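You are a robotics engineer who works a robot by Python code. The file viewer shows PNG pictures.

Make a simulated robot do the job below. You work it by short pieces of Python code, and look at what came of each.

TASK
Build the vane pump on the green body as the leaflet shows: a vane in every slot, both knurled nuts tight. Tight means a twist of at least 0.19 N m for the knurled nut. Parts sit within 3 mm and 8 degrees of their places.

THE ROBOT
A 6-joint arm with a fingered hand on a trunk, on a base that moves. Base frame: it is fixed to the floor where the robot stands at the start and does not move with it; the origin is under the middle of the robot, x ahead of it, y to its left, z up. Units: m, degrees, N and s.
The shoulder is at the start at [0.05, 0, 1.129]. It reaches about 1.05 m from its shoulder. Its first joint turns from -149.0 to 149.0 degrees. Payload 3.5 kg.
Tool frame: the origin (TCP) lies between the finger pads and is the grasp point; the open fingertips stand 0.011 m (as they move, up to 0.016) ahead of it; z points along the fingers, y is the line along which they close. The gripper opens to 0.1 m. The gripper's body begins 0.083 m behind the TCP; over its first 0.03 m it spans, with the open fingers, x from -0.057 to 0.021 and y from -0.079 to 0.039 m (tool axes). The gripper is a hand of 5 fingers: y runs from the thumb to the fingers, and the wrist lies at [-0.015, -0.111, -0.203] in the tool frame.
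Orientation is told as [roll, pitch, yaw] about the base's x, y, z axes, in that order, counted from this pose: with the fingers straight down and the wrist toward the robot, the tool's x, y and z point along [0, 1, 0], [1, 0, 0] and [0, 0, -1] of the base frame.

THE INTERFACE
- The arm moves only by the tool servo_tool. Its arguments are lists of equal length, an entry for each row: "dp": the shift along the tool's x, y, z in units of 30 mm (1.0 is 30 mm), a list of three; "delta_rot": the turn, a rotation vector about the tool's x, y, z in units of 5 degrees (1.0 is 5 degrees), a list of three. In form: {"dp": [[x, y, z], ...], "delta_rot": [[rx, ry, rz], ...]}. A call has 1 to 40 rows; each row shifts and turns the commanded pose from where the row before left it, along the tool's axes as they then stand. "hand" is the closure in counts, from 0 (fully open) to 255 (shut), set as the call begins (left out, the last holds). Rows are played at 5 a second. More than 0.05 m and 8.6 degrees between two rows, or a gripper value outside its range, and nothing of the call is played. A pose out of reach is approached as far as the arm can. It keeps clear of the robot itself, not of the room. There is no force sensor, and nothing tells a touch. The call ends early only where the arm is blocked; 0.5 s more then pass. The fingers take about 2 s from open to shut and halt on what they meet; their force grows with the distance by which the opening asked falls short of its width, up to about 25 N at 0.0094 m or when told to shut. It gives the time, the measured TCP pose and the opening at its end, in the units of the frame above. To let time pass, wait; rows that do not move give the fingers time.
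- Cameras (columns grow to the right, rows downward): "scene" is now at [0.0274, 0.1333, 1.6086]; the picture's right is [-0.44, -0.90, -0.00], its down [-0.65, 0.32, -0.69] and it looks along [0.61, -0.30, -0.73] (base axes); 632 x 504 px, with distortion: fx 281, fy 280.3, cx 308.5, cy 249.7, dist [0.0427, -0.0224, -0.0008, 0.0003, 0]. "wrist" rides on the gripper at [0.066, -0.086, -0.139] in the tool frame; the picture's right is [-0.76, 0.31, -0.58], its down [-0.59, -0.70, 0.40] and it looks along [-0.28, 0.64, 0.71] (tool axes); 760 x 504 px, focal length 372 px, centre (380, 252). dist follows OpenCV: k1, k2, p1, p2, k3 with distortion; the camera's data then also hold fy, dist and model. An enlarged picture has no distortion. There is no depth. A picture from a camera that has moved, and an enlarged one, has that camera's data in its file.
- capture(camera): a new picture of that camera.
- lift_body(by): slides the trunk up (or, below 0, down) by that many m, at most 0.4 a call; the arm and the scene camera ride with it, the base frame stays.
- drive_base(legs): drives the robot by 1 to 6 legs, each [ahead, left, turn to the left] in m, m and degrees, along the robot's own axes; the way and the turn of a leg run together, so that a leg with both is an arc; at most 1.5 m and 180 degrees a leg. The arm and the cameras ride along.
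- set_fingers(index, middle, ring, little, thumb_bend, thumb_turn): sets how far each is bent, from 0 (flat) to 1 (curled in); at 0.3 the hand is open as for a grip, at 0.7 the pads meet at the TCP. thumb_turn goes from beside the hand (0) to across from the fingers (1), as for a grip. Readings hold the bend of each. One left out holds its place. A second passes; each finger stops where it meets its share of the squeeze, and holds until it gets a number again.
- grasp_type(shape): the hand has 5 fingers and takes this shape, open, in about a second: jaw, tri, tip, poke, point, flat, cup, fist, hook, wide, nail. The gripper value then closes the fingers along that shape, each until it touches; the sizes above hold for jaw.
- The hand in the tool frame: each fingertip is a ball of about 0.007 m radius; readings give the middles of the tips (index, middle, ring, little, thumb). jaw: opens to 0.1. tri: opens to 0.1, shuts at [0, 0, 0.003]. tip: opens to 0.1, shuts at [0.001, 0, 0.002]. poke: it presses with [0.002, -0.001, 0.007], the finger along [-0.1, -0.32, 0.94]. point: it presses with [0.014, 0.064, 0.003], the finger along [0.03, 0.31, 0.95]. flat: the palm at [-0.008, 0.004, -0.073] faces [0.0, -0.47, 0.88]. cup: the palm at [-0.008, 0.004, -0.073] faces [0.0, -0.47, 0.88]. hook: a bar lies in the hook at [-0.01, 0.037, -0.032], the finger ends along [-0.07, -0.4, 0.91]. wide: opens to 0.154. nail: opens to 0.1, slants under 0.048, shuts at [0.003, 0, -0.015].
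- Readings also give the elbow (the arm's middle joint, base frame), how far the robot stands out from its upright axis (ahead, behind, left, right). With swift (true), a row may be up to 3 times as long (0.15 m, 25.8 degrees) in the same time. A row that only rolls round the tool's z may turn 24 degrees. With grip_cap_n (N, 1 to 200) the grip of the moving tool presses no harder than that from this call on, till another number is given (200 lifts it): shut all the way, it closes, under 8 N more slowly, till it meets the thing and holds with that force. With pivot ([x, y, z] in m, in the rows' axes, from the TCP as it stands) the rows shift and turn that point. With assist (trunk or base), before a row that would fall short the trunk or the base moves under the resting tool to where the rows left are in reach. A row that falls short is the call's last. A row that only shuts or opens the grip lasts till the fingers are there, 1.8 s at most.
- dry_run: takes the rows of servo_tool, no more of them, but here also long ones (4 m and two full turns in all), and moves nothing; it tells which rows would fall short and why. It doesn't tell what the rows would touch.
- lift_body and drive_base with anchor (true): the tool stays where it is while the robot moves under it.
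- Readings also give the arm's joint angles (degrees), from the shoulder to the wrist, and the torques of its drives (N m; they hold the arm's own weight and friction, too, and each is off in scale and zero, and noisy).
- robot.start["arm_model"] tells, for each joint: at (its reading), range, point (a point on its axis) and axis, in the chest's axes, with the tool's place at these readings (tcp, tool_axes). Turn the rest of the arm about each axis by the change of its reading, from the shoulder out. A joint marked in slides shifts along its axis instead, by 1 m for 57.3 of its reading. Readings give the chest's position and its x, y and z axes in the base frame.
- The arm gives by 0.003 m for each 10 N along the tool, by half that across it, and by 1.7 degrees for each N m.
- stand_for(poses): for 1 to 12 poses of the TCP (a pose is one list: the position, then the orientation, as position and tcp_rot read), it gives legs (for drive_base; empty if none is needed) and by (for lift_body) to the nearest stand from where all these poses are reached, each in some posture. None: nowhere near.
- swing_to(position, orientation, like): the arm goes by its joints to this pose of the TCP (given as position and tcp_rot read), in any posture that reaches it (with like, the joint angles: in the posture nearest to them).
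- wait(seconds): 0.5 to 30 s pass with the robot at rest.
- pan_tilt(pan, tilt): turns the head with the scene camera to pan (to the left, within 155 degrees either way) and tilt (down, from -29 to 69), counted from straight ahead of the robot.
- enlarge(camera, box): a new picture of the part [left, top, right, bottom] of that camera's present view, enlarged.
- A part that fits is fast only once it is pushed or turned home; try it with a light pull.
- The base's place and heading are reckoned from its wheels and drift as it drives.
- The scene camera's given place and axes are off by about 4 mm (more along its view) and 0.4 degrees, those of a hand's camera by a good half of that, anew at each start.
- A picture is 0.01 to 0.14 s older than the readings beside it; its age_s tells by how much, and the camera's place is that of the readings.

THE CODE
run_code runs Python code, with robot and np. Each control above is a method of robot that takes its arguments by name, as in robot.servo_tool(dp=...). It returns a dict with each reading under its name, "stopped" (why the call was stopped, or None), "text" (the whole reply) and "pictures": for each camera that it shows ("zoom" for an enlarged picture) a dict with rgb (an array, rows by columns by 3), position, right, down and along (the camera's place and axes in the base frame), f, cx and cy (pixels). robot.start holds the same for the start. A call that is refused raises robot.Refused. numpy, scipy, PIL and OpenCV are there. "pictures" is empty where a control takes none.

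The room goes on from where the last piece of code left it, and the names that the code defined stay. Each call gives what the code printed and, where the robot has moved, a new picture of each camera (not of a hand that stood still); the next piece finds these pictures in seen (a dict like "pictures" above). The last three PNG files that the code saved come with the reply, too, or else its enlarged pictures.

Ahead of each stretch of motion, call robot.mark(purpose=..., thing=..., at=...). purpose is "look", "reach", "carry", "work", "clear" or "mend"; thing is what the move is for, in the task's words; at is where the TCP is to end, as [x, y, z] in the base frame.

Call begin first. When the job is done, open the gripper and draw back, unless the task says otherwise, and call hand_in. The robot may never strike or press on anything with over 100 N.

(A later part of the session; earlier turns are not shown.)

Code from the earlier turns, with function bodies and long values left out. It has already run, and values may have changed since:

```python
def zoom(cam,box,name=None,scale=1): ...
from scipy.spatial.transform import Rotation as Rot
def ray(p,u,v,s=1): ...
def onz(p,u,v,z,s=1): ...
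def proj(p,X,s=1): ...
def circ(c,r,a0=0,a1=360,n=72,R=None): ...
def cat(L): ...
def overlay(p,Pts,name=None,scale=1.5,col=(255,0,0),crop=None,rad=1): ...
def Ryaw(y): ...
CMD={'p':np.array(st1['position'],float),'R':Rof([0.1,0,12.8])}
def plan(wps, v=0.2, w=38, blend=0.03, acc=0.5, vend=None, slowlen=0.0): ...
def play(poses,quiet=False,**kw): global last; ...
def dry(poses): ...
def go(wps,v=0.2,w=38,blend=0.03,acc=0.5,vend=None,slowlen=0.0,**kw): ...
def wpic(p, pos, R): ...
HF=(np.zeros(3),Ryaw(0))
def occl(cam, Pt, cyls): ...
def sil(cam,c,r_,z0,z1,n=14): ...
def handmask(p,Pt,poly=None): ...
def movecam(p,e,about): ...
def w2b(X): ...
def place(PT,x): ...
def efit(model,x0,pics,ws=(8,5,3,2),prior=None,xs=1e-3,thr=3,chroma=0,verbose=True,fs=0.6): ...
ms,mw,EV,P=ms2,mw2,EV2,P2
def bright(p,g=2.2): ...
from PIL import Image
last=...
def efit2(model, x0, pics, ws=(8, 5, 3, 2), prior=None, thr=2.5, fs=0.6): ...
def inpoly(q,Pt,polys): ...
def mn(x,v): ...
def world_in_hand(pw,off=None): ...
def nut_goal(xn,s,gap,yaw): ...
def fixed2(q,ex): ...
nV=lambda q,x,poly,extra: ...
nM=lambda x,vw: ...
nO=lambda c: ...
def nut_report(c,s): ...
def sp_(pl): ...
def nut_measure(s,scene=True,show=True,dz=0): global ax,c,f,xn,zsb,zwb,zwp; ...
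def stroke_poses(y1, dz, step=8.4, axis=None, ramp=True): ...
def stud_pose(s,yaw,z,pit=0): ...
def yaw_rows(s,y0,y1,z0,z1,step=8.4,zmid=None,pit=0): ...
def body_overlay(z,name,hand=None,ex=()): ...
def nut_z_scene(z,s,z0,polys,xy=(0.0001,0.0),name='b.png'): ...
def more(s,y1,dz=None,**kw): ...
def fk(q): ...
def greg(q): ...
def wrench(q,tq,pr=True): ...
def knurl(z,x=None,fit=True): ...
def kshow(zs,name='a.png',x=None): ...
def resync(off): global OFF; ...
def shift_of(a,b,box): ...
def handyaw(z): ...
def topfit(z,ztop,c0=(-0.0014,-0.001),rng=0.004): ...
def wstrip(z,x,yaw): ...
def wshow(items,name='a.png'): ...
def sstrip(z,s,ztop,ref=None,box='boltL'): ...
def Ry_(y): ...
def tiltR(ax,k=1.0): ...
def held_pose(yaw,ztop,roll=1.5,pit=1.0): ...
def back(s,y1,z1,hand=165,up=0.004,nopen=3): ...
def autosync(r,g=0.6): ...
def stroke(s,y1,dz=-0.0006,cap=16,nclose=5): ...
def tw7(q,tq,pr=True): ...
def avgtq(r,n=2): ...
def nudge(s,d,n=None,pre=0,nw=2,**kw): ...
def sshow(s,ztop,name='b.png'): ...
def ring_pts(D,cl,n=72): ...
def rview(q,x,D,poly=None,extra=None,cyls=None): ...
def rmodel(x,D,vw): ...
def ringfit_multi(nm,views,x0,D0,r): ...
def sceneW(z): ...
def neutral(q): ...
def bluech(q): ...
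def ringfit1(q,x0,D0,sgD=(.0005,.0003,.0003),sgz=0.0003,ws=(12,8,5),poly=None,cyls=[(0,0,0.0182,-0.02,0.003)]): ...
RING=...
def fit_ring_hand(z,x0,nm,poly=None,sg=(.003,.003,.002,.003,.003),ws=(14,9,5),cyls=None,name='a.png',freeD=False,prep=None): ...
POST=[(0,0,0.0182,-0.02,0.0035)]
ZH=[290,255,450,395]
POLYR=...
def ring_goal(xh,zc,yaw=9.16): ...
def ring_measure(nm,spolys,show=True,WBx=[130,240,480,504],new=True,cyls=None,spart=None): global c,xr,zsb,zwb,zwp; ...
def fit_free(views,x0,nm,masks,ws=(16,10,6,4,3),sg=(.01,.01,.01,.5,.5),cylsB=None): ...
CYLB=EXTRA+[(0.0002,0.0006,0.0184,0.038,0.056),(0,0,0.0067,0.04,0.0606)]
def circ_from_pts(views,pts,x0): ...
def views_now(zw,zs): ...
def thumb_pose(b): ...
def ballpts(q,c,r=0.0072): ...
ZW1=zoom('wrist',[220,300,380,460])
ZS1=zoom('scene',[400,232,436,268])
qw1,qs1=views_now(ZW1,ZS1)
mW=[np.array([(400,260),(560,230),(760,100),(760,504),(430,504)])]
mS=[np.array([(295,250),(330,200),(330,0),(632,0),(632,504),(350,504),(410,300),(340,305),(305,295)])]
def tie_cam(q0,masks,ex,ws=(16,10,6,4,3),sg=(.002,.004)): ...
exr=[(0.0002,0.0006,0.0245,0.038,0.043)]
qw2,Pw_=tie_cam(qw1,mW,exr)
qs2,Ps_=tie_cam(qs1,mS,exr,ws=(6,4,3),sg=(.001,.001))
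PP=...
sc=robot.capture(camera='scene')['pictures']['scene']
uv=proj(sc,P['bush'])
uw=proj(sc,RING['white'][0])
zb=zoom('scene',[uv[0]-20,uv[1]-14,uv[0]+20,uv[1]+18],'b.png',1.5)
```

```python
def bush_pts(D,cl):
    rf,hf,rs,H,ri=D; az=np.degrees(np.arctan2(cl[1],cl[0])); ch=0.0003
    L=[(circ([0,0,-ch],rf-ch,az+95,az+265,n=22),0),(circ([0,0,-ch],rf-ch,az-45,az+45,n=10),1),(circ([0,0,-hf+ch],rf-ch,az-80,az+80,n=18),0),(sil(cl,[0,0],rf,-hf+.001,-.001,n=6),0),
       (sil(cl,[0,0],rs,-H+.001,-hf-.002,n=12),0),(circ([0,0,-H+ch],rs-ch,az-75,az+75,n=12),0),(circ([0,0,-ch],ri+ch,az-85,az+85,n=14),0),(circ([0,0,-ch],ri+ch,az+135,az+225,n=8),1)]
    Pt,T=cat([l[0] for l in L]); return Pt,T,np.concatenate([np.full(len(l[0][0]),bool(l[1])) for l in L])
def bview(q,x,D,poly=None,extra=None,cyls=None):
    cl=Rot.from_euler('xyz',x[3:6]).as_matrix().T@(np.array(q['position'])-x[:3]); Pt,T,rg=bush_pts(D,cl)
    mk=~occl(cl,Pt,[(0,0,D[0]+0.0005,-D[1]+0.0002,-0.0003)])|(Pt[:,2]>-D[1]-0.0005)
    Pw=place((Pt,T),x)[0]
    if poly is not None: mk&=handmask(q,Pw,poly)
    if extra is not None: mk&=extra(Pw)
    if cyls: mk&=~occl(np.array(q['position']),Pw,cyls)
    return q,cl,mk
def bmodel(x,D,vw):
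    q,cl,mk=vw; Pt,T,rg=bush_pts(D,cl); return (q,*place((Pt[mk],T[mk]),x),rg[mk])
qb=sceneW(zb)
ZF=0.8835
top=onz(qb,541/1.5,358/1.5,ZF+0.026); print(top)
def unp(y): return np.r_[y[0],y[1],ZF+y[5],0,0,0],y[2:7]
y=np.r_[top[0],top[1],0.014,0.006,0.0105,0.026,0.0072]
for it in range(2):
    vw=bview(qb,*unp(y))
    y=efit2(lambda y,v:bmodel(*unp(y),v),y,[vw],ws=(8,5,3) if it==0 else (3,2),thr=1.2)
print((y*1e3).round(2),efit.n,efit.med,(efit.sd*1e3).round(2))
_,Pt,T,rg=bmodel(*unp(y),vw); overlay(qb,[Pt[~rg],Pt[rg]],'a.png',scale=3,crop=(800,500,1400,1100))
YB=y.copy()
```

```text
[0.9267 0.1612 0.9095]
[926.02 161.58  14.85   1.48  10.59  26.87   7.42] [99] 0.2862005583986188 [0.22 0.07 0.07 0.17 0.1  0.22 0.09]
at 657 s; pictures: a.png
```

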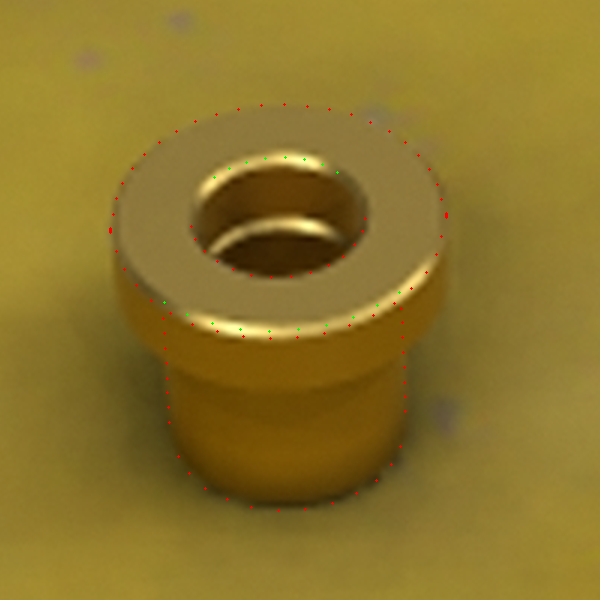

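```python
y=YB.copy(); y[3]=0.0076
for it in range(2):
    vw=bview(qb,*unp(y))
    y=efit2(lambda y,v:bmodel(*unp(y),v),y,[vw],ws=(3,2),thr=1.0)
print((y*1e3).round(2),efit.n,efit.med,(efit.sd*1e3).round(2))
_,Pt,T,rg=bmodel(*unp(y),vw); overlay(qb,[Pt[~rg],Pt[rg]],'a.png',scale=3,crop=(800,500,1400,1100))
YB=y.copy(); XB,DB=unp(y); DB=DB.copy()
pr=RING['white'][0]
p0=CMD['p'].copy()
wps=[(p0+[0,0,0.035],9.16),((0.80,0.05,1.0),9.16),(pr+[0,0,0.06],9.16),(pr+[0,0,0.0235],9.16)]
ps=plan(wps,v=0.25,blend=[0.012,0.06,0.03],vend=0.06,slowlen=0.015)
print(len(ps),dry(ps))
for p,_ in ps: print(p.round(3), (w2b(p)*1e3).round(0))
```

```text
[925.98 161.57  14.84   7.88  10.53  26.91   7.42] [103] 0.24275528476924518 [0.21 0.06 0.07 0.17 0.09 0.21 0.09]
12 every row is in reach
fingertips at the last pose, as now bent (base frame): [[0.885, 0.118, 0.912], [0.888, 0.101, 0.912], [0.836, 0.078, 0.957], [0.84, 0.068, 0.965], [0.811, 0.097, 0.913]]
[ 0.693 -0.202  1.014] [ 38. -12.  80.]
[ 0.697 -0.192  1.037] [ 44.  -4. 103.]
[ 0.715 -0.15   1.03 ] [68. 35. 97.]
[ 0.733 -0.106  1.024] [93. 75. 90.]
[ 0.752 -0.063  1.017] [119. 116.  83.]
[ 0.771 -0.019  1.01 ] [144. 156.  77.]
[0.79  0.025 1.002] [170. 196.  68.]
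[0.814 0.064 0.987] [200. 230.  53.]
[0.839 0.093 0.963] [230. 256.  29.]
[0.85  0.105 0.94 ] [242. 266.   6.]
[0.85  0.105 0.926] [242. 266.  -8.]
[0.85  0.105 0.918] [242. 266. -16.]
at 657 s; pictures: scene, wrist, a.png
```

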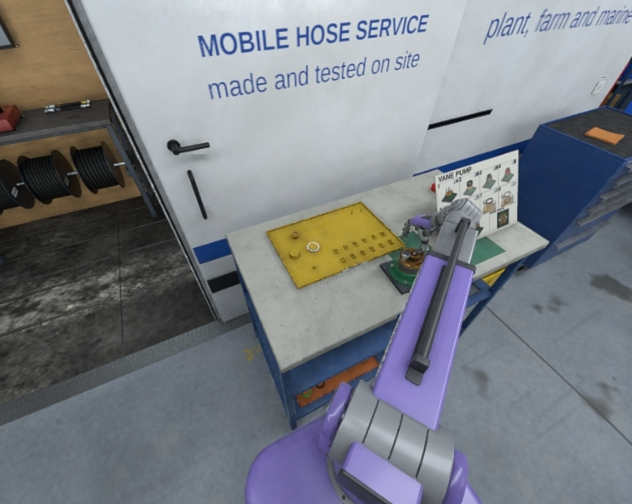

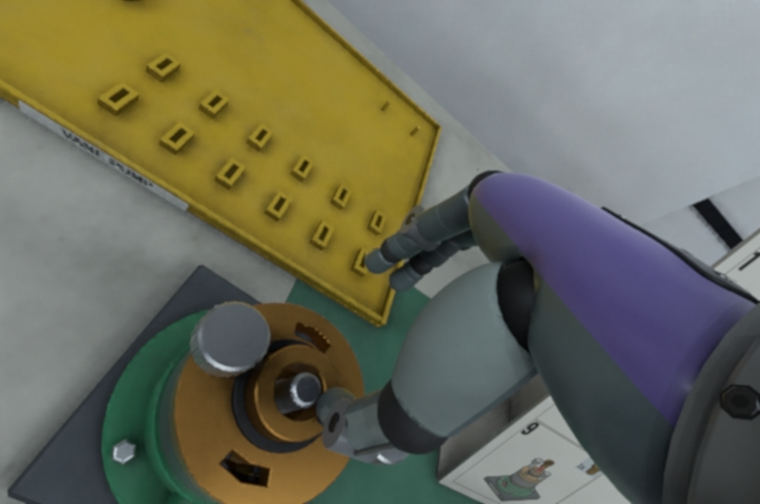

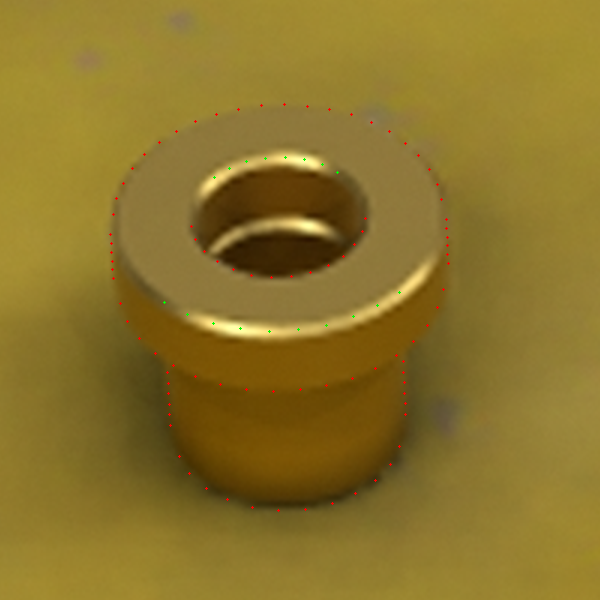

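```python
robot.mark(purpose='reach',thing='white ring',at=[float(v) for v in pr+[0,0,0.0035]])
r=play(ps,hand=100)
zh=zoom('wrist',[255,260,445,420])
x0=world_in_hand(pr); print('pred',(x0[:3]*1e3).round(2))
xw=fit_ring_hand(zh,x0,'white',cyls=POST)
```

```text
t=660.8 rows=12 pos=[0.8499, 0.1048, 0.9161] rot=[0.1, 0.4, 9.3] err_mm=[-0.1 -0.5 -1.5] err_deg=[0.03 0.41 0.14] w=0.0611 stop=None
   q=[22.1, 81.3, 0.0, 6.8, 15.1, -47.1, -25.5] tq=[0.43, 23.21, 0.61, -4.07, 0.4, 0.88, -0.05] chestz=1.2095
pred [  0.    0.  -23.5]
ring in hand [ -0.94   0.13 -21.39] [-0.05 -0.06] n [111] med 0.36 sd [0.1  0.08 0.19] [0.14 0.14]
at 661 s; pictures: scene, wrist, a.png
```

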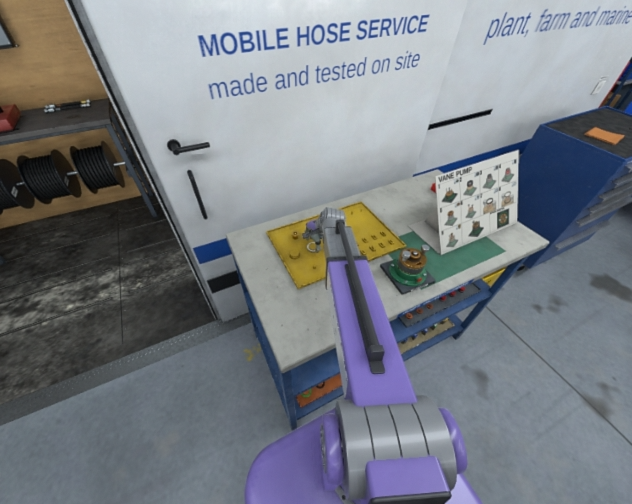

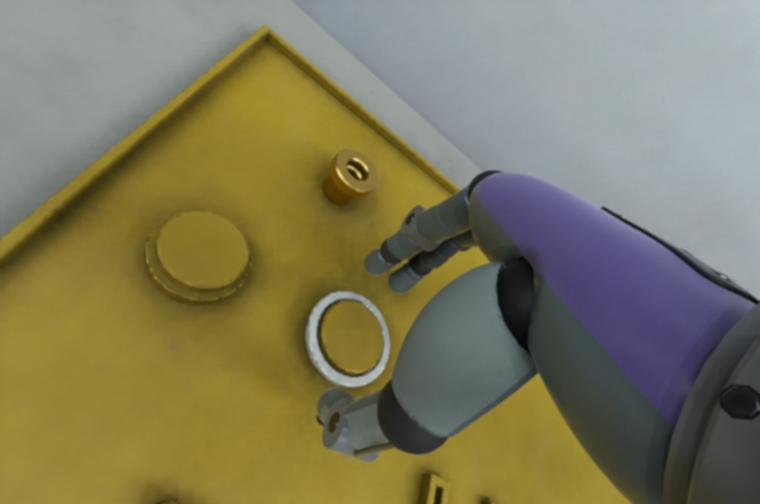

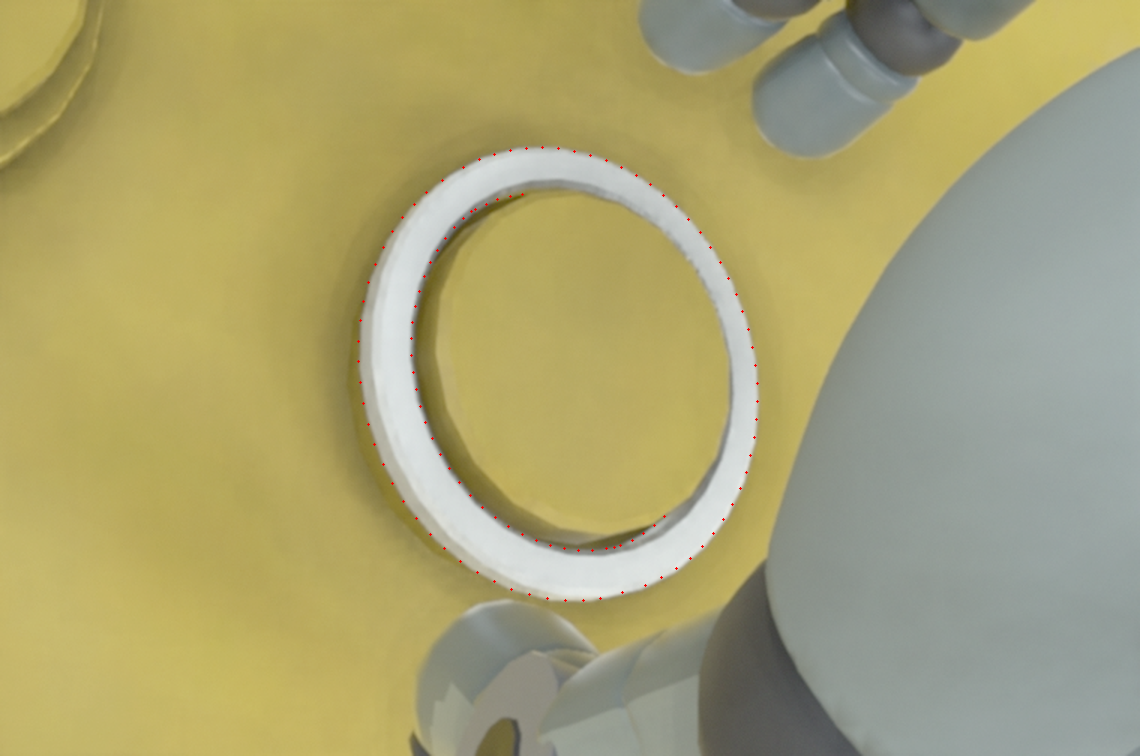

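```python
zl=zoom('scene',[425,155,530,255],'a.png',1.8)
zp=zoom('scene',[384,238,440,292],'b.png',1.5)
zbw=zoom('wrist',[300,135,400,215],'c.png',1.2); CM_zbw=(CMD['p'].copy(),CMD['R'].copy(),dict(last))
```

```text
at 661 s; pictures: a.png, b.png, c.png
```

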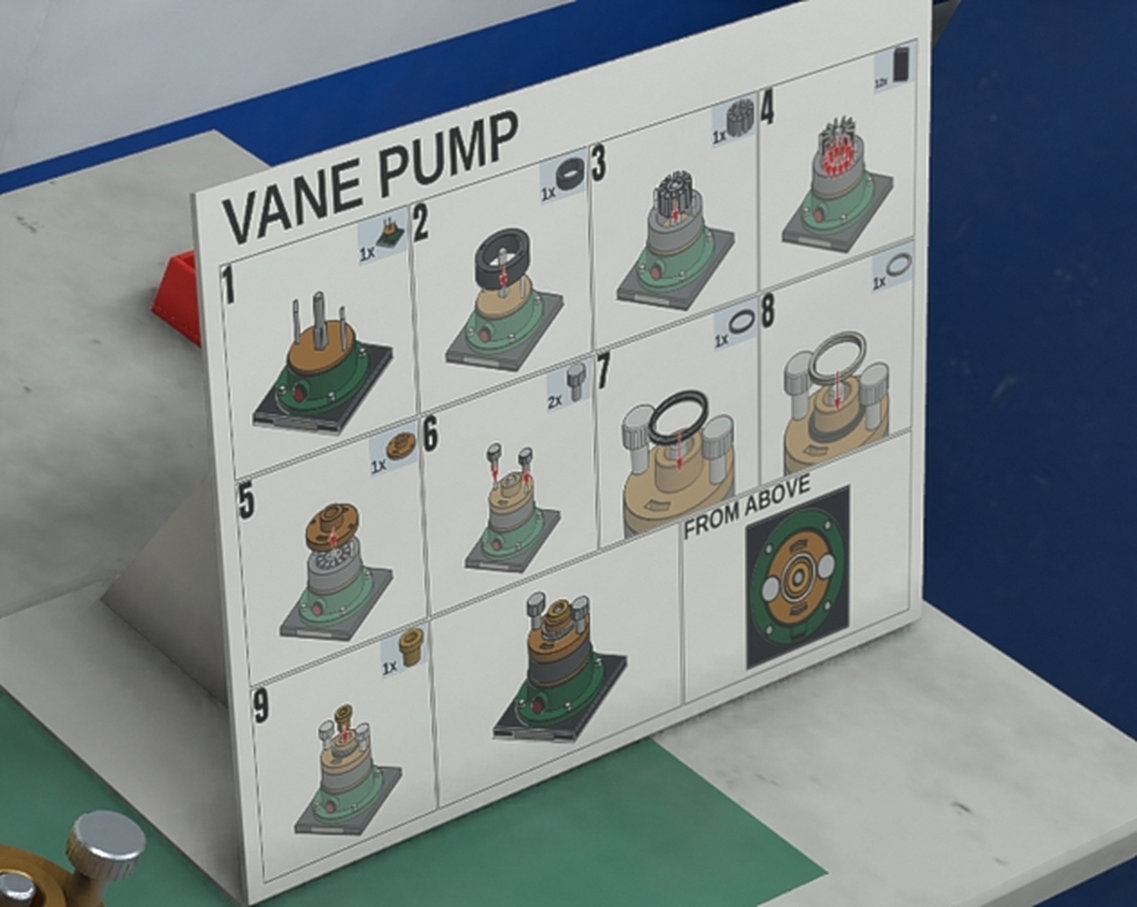

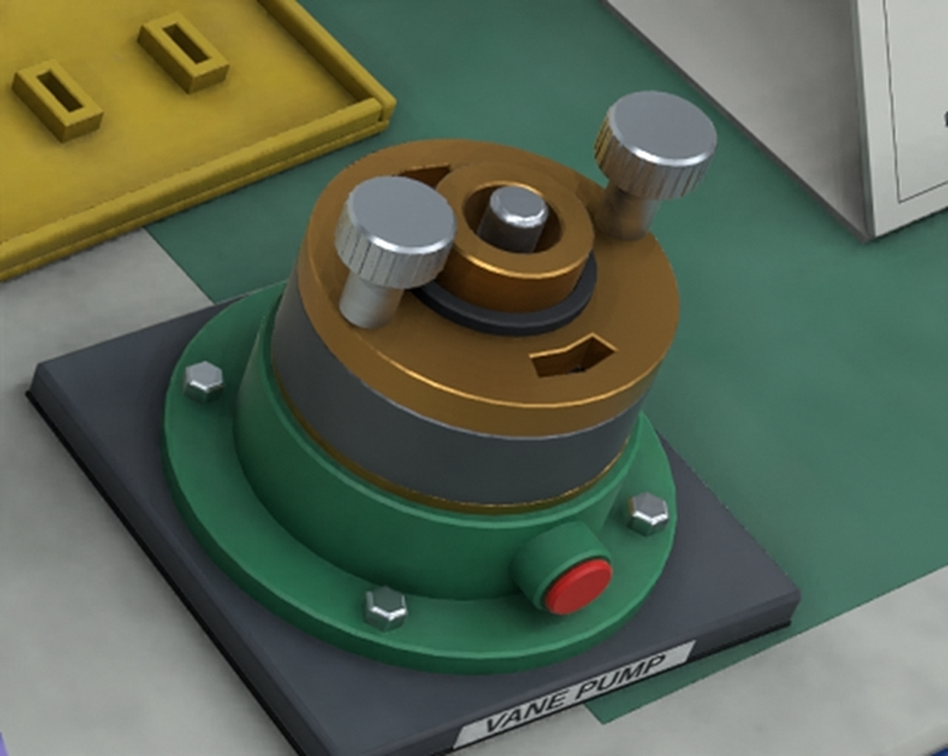

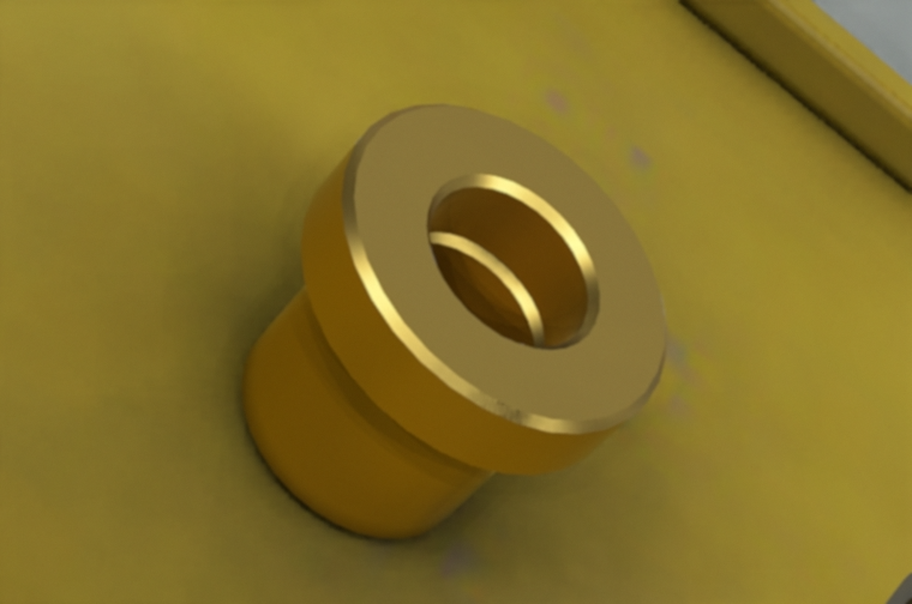

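```python
# pixel positions: leaflet zoom box [425,155,530,255] ->1137x907
sx=125.4/1137; x00=477.5-125.4/2
def lp(u,v): return x00+u*sx,155+v*100/907
u,v=lp(560,640); print(u,v)
z1=zoom('scene',[u-11,v-8,u+11,v+9],'a.png',1.5)
u,v=lp(797,578); z2=zoom('scene',[u-11,v-9,u+11,v+9],'b.png',1.2)
u,v=lp(345,740); z3=zoom('scene',[u-11,v-8,u+11,v+9],'c.png',1.2)
```

```text
476.56253298153035 225.56229327453144
at 661 s; pictures: a.png, b.png, c.png
```

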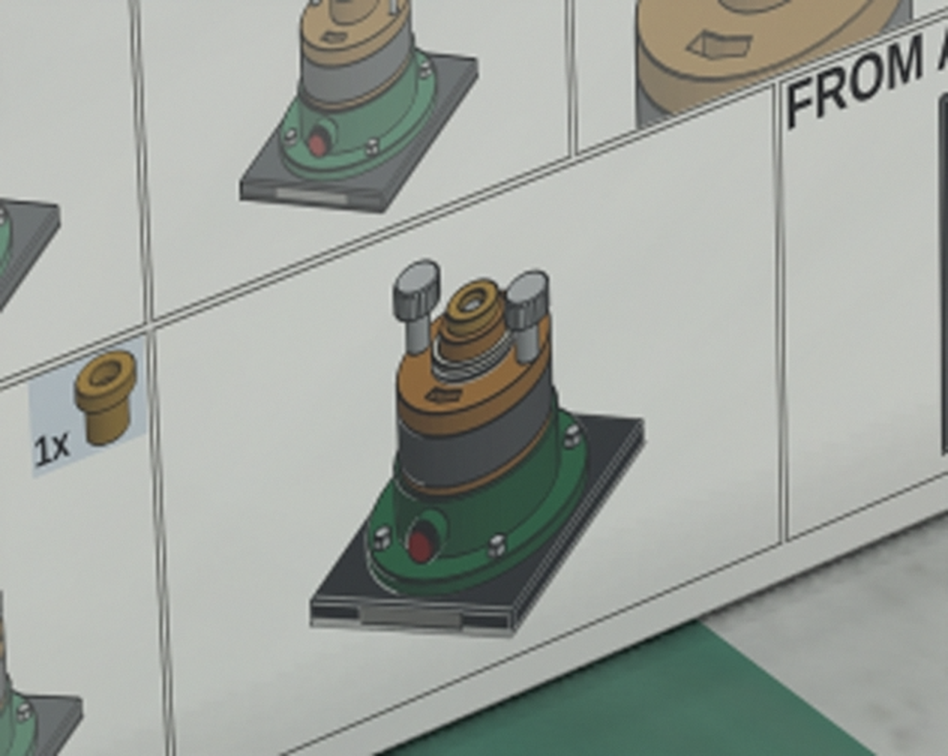

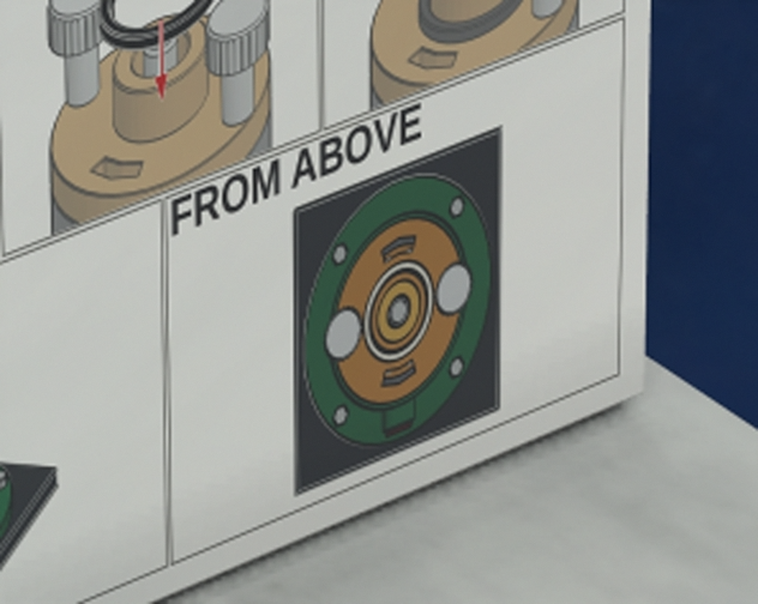

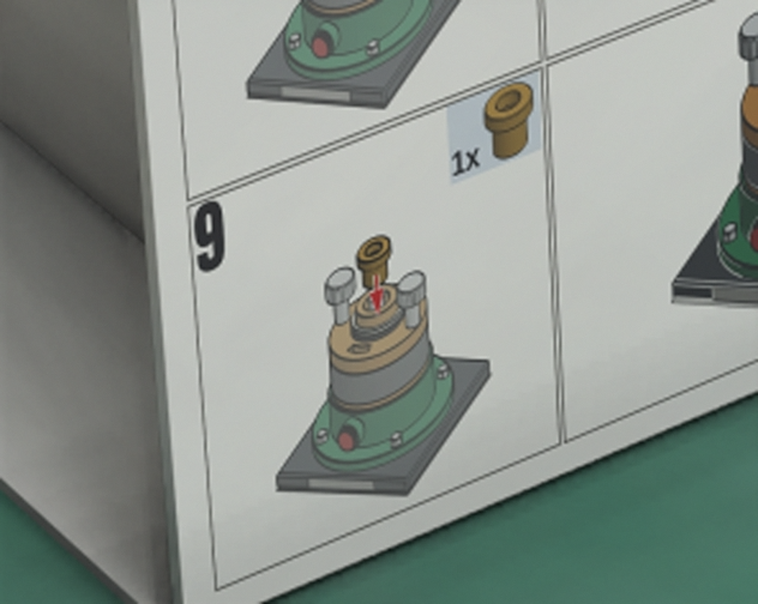

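```python
Q=CMD['R']@Ryaw(0).T
d=np.array([xw[0]+0.0025,xw[1],-0.0182]); pg=CMD['p']+Q@d
robot.mark(purpose='reach',thing='white ring',at=[float(v) for v in pg])
r=go([(pg,9.16)],v=0.04,hand=112)
zh=zoom('wrist',ZH)
xw2=fit_ring_hand(zh,np.r_[-0.0025,0,-0.0034,xw[3:]],'white',poly=POLYR,cyls=POST,ws=(9,6,4))
print(r['fingertips'])
```

```text
t=661.8 rows=3 pos=[0.8516, 0.1041, 0.8976] rot=[0.1, 0.4, 9.3] err_mm=[ 0.1 -1.6 -1.8] err_deg=[0.03 0.41 0.14] w=0.0558 stop=None
   q=[22.2, 79.7, 0.0, 7.1, 15.5, -45.6, -26.1] tq=[0.21, 22.44, 0.35, -5.03, 0.21, 0.95, 0.0] chestz=1.2095
ring in hand [-1.61  1.19 -4.76] [-0.06 -0.18] n [80] med 0.47 sd [0.12 0.09 0.2 ] [0.15 0.14]
[[0.0094, 0.0348, 0.0036], [-0.0084, 0.0353, 0.004], [-0.0239, -0.0171, -0.0409], [-0.033, -0.015, -0.0485], [0.0006, -0.0362, 0.0035]]
at 662 s; pictures: scene, wrist, a.png
```

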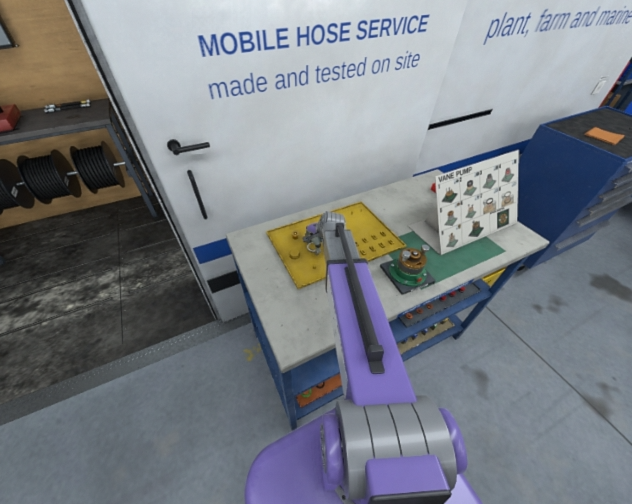

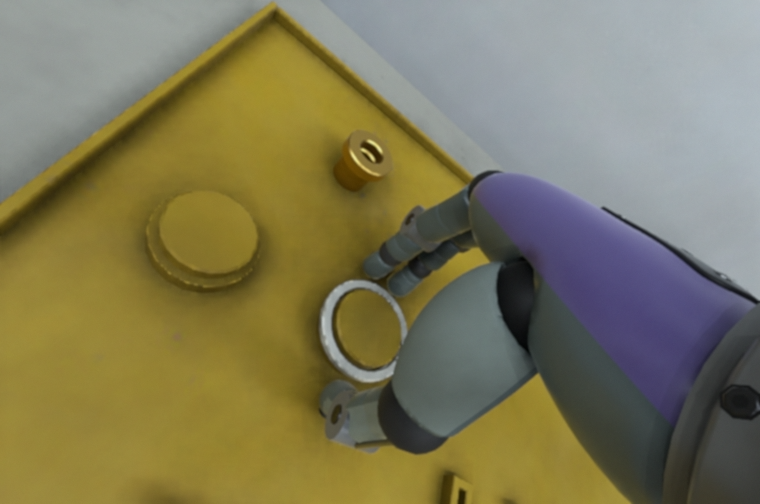

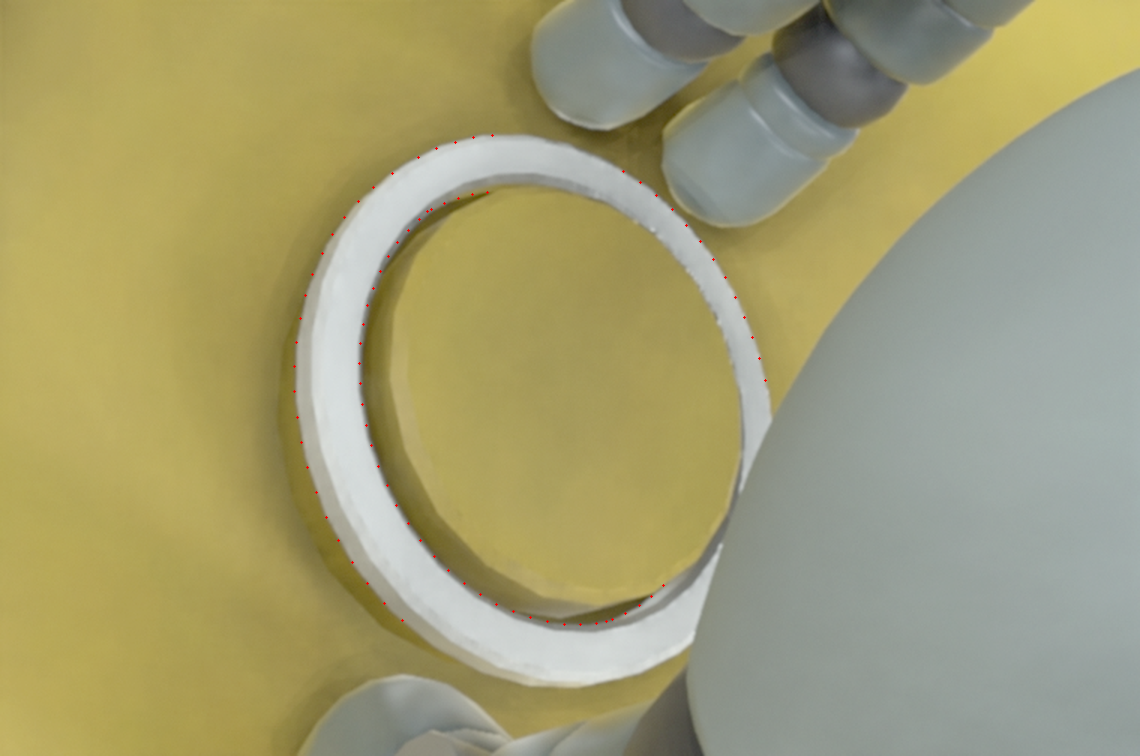

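```python
POLYW=np.array([[470,165],[400,210],[355,255],[358,279],[385,280],[390,290],[412,300],[422,300],[397,345],[390,385],[350,386],[322,385],[318,440],[400,504],[760,504],[760,290]],np.float32)
xw2=fit_ring_hand(zh,np.r_[-0.0025,0.001,-0.0034,xw[3:]],'white',poly=POLYW,cyls=POST,ws=(9,6,4))
```

```text
ring in hand [-1.69  1.2  -4.64] [-0.03 -0.12] n [99] med 0.45 sd [0.1  0.08 0.17] [0.14 0.14]
at 662 s; pictures: a.png
```

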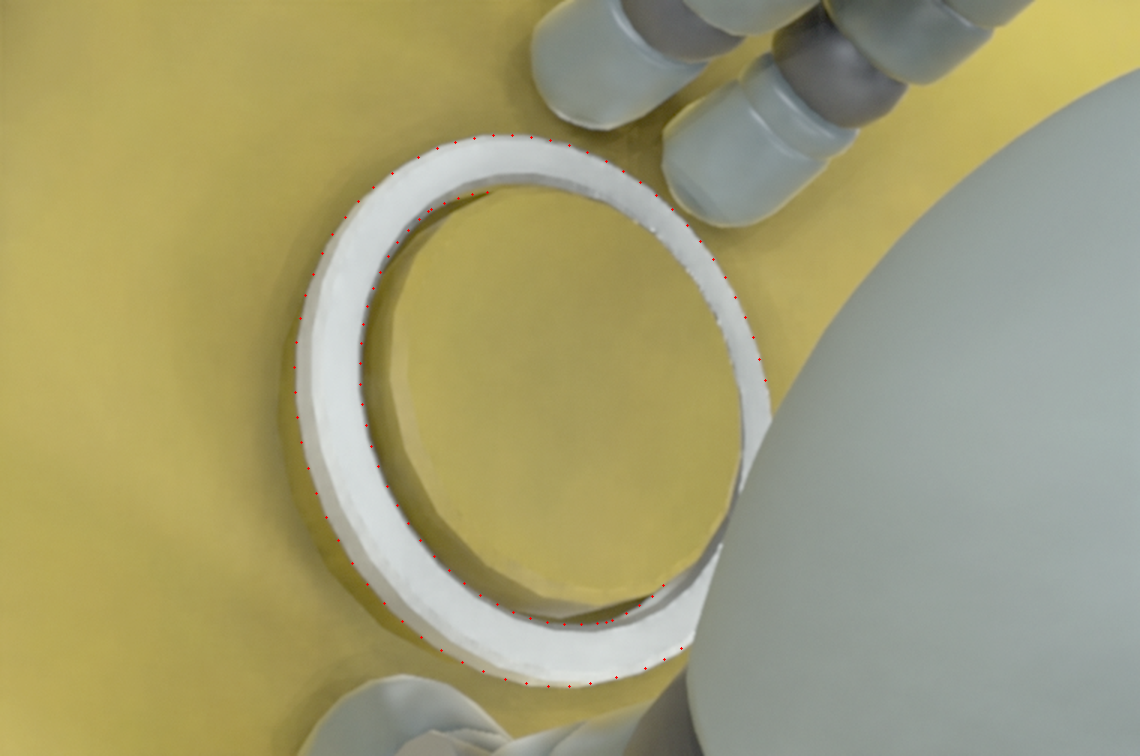

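```python
pg=CMD['p']+Q@np.array([0.0007,0.0012,-0.0003])
robot.mark(purpose='reach',thing='white ring',at=[float(v) for v in pg])
r=play([(pg,CMD['R'])]*7,hand=255,grip_cap_n=10)
zh=zoom('wrist',ZH)
xw3=fit_ring_hand(zh,np.r_[-0.003,0.000,-0.004,xw[3:]],'white',poly=POLYR,cyls=POST,ws=(12,8,5),sg=(.003,.003,.002,.03,.03))
print(r['fingertips'])
```

```text
t=663.6 rows=7 pos=[0.8524, 0.1057, 0.8989] rot=[-0.1, 0.3, 9.1] err_mm=[ 0.4 -1.3 -0.2] err_deg=[-0.15  0.28 -0.06] w=0.0408 stop=None
   q=[22.1, 79.7, 0.0, 7.1, 15.4, -45.4, -26.0] tq=[-0.09, 20.99, 0.19, -5.6, 0.19, 0.29, 0.03] chestz=1.2095
ring in hand [-3.31  1.04 -3.36] [1.02 1.86] n [49] med 0.42 sd [0.27 0.16 0.43] [0.4  0.32]
[[0.0089, 0.0253, 0.0041], [-0.009, 0.0228, 0.0043], [-0.0234, -0.0184, -0.0445], [-0.0314, -0.0177, -0.0532], [0.0002, -0.032, 0.0029]]
at 664 s; pictures: scene, wrist, a.png
```

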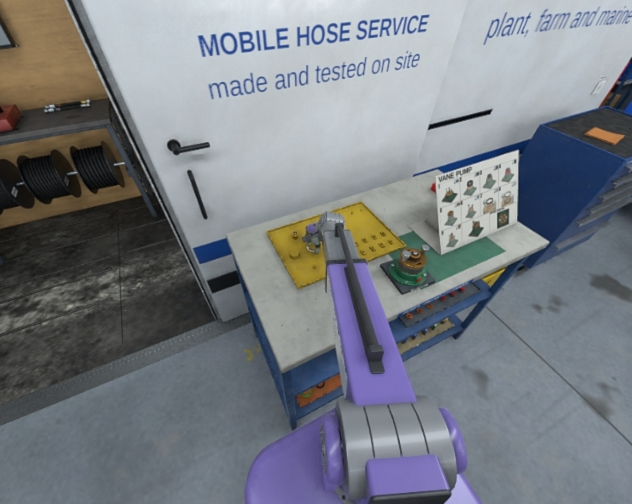

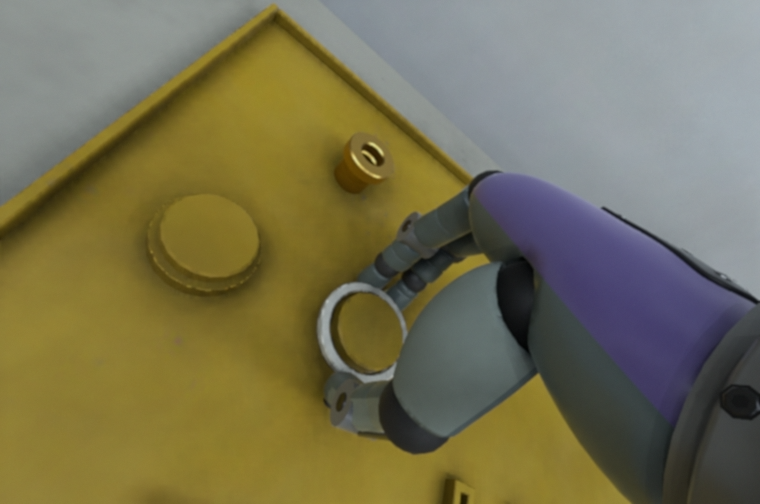

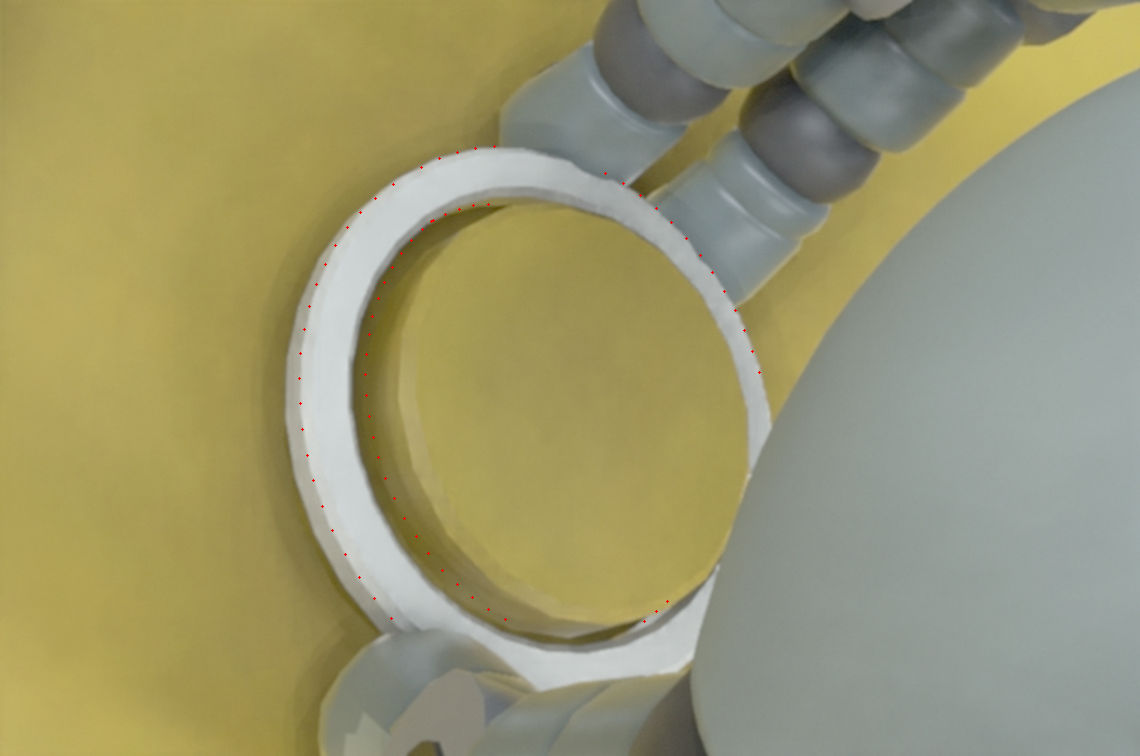

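```python
for st in ([-0.0045,0.002,-0.003],[-0.004,0.0015,-0.004]):
    xw3=fit_ring_hand(zh,np.r_[st,0,0,0],'white',poly=POLYR,cyls=POST,ws=(12,8,5),sg=(.003,.003,.002,.03,.03))
F=tw7(r['joint angles'],r['joint torques'])
```

```text
ring in hand [-3.84  1.45 -3.79] [-0.34 -0.9 ] n [69] med 0.38 sd [0.2  0.12 0.32] [0.31 0.26]
ring in hand [-3.81  1.44 -3.84] [-0.38 -0.92] n [69] med 0.37 sd [0.2  0.12 0.32] [0.32 0.26]
   F tool [ 0.5 -1.1  2.5] d7 0.05 twist(j7) 0.05 Mz 0.01
at 664 s; pictures: a.png
```

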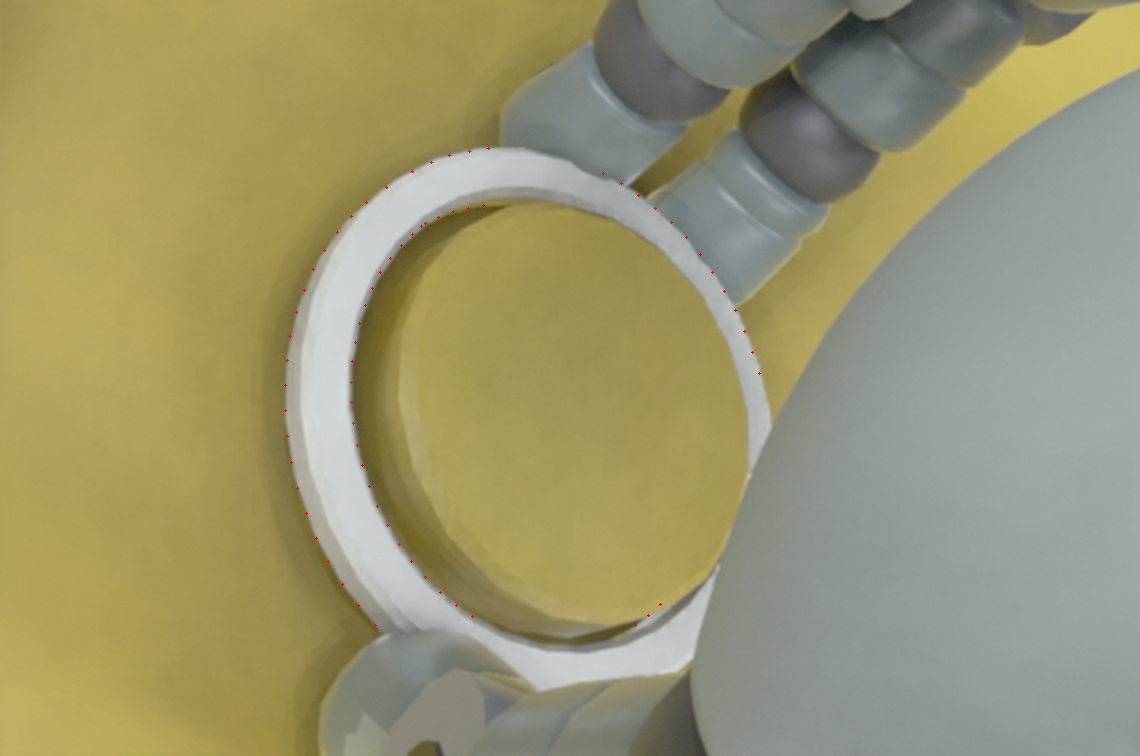

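```python
p0=CMD['p'].copy(); pg=p0+Q@np.array([-0.0007,0,0.025])
robot.mark(purpose='carry',thing='white ring',at=[float(v) for v in pg])
r=go([(p0+Q@np.array([-0.0007,0,0.003]),9.16),(pg,9.16)],v=0.045,acc=0.15,blend=0.002)
zh=zoom('wrist',ZH)
xr_=fit_ring_hand(zh,xw3,'white',poly=POLYR,ws=(12,8,5),sg=(.003,.003,.002,.05,.05))
print(r['fingertips'])
```

```text
t=665.1 rows=5 pos=[0.8506, 0.1058, 0.9214] rot=[0.1, 0.4, 9.2] err_mm=[-0.7 -1.1 -2.7] err_deg=[0.03 0.41 0.04] w=0.0317 stop=None
   q=[22.1, 82.0, 0.0, 6.8, 14.9, -47.8, -25.2] tq=[0.42, 22.6, 0.32, -3.76, 0.35, 0.86, -0.07] chestz=1.2095
ring in hand [-3.56  1.11 -3.82] [-7.05  1.18] n [29] med 0.52 sd [0.58 0.33 0.96] [0.53 0.71]
[[0.0086, 0.0232, 0.0044], [-0.0092, 0.0139, 0.003], [-0.0237, -0.0195, -0.055], [-0.0321, -0.0169, -0.0628], [-0.002, -0.028, 0.0032]]
at 665 s; pictures: scene, wrist, a.png
```

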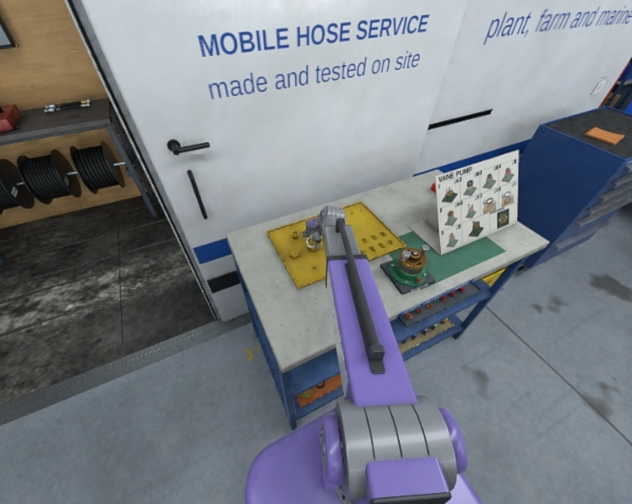

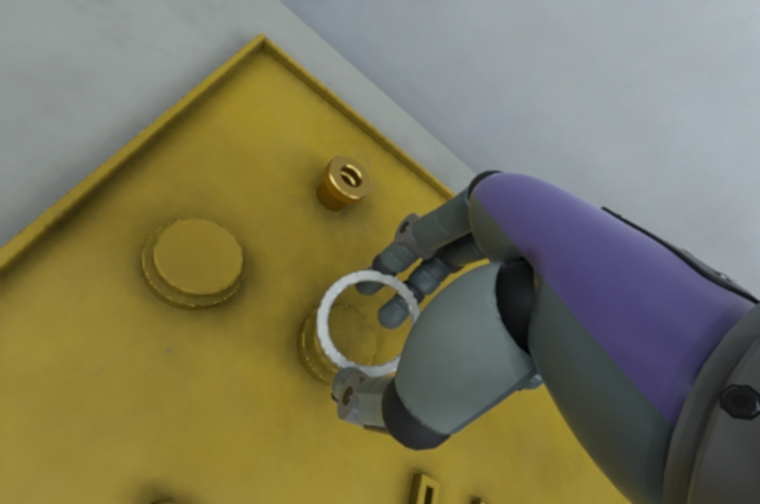

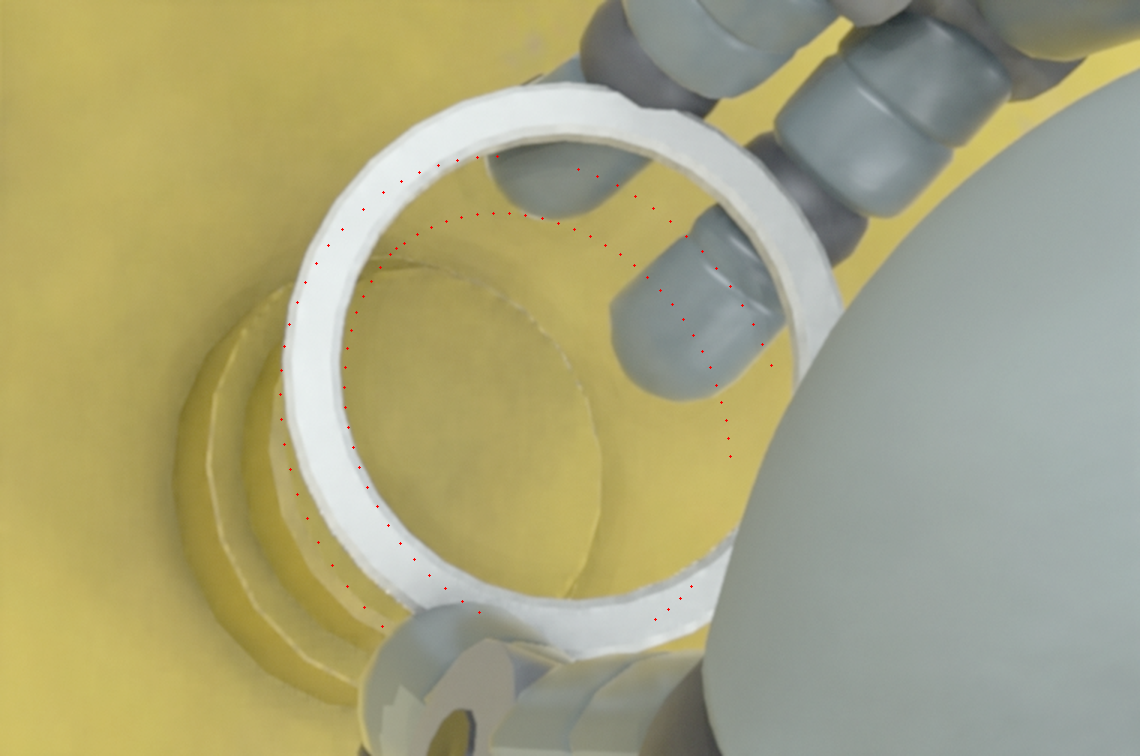

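```python
q0=wpic(zh,*HF)
# hand-picked mid-line points of the ring's top face
uv=np.array([(560,110),(440,135),(345,225),(312,360),(345,495),(420,580),(580,625),(700,585),(818,320),(775,205),(670,135)])/1.5
from scipy.optimize import least_squares
def res(x):
    Rr=Rot.from_euler('xyz',[x[3],x[4],0]).as_matrix(); o=[]
    for u,v in uv:
        oo,d=ray(q0,u,v); ol=Rr.T@(oo-x[:3]); dl=Rr.T@d; t=(0.0015-ol[2])/dl[2]; o.append((np.linalg.norm((ol+t*dl)[:2])-0.02165)*1e3)
    return o
for st in ([0,0,0.003,0,-0.3],[0,0,0.003,-0.2,-0.3],[0,0,0.003,0.2,-0.4],[0,0,0.003,-0.5,-0.8]):
    s=least_squares(res,st,x_scale=[1e-3]*3+[.05]*2); print((s.x[:3]*1e3).round(1),np.degrees(s.x[3:]).round(1),np.abs(s.fun).max().round(2))
s=least_squares(res,[0,0,0.003,0,-0.3],x_scale=[1e-3]*3+[.05]*2)
xt=fit_ring_hand(zh,np.r_[s.x,0],'white',poly=POLYR,ws=(9,6,4),sg=(.003,.003,.003,.1,.1))
zs=zoom('scene',[290,220,335,256],'b.png',1.5)
print(r['bend'])
```

```text
[-1.7  4.4  2.7] [-23.9 -19.2] 0.57
[-1.7  4.4  2.7] [-23.9 -19.2] 0.57
[-2.1  4.2  2.4] [-18.4 -44.1] 0.53
[-2.1  4.2  2.4] [-18.4 -44.1] 0.53
ring in hand [-1.91  4.09  2.89] [-20.52 -20.03] n [74] med 0.25 sd [0.13 0.09 0.25] [0.65 0.72]
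[0.58, 0.66, 1.0, 1.0, 0.58, 1.0]
at 665 s; pictures: a.png, b.png
```

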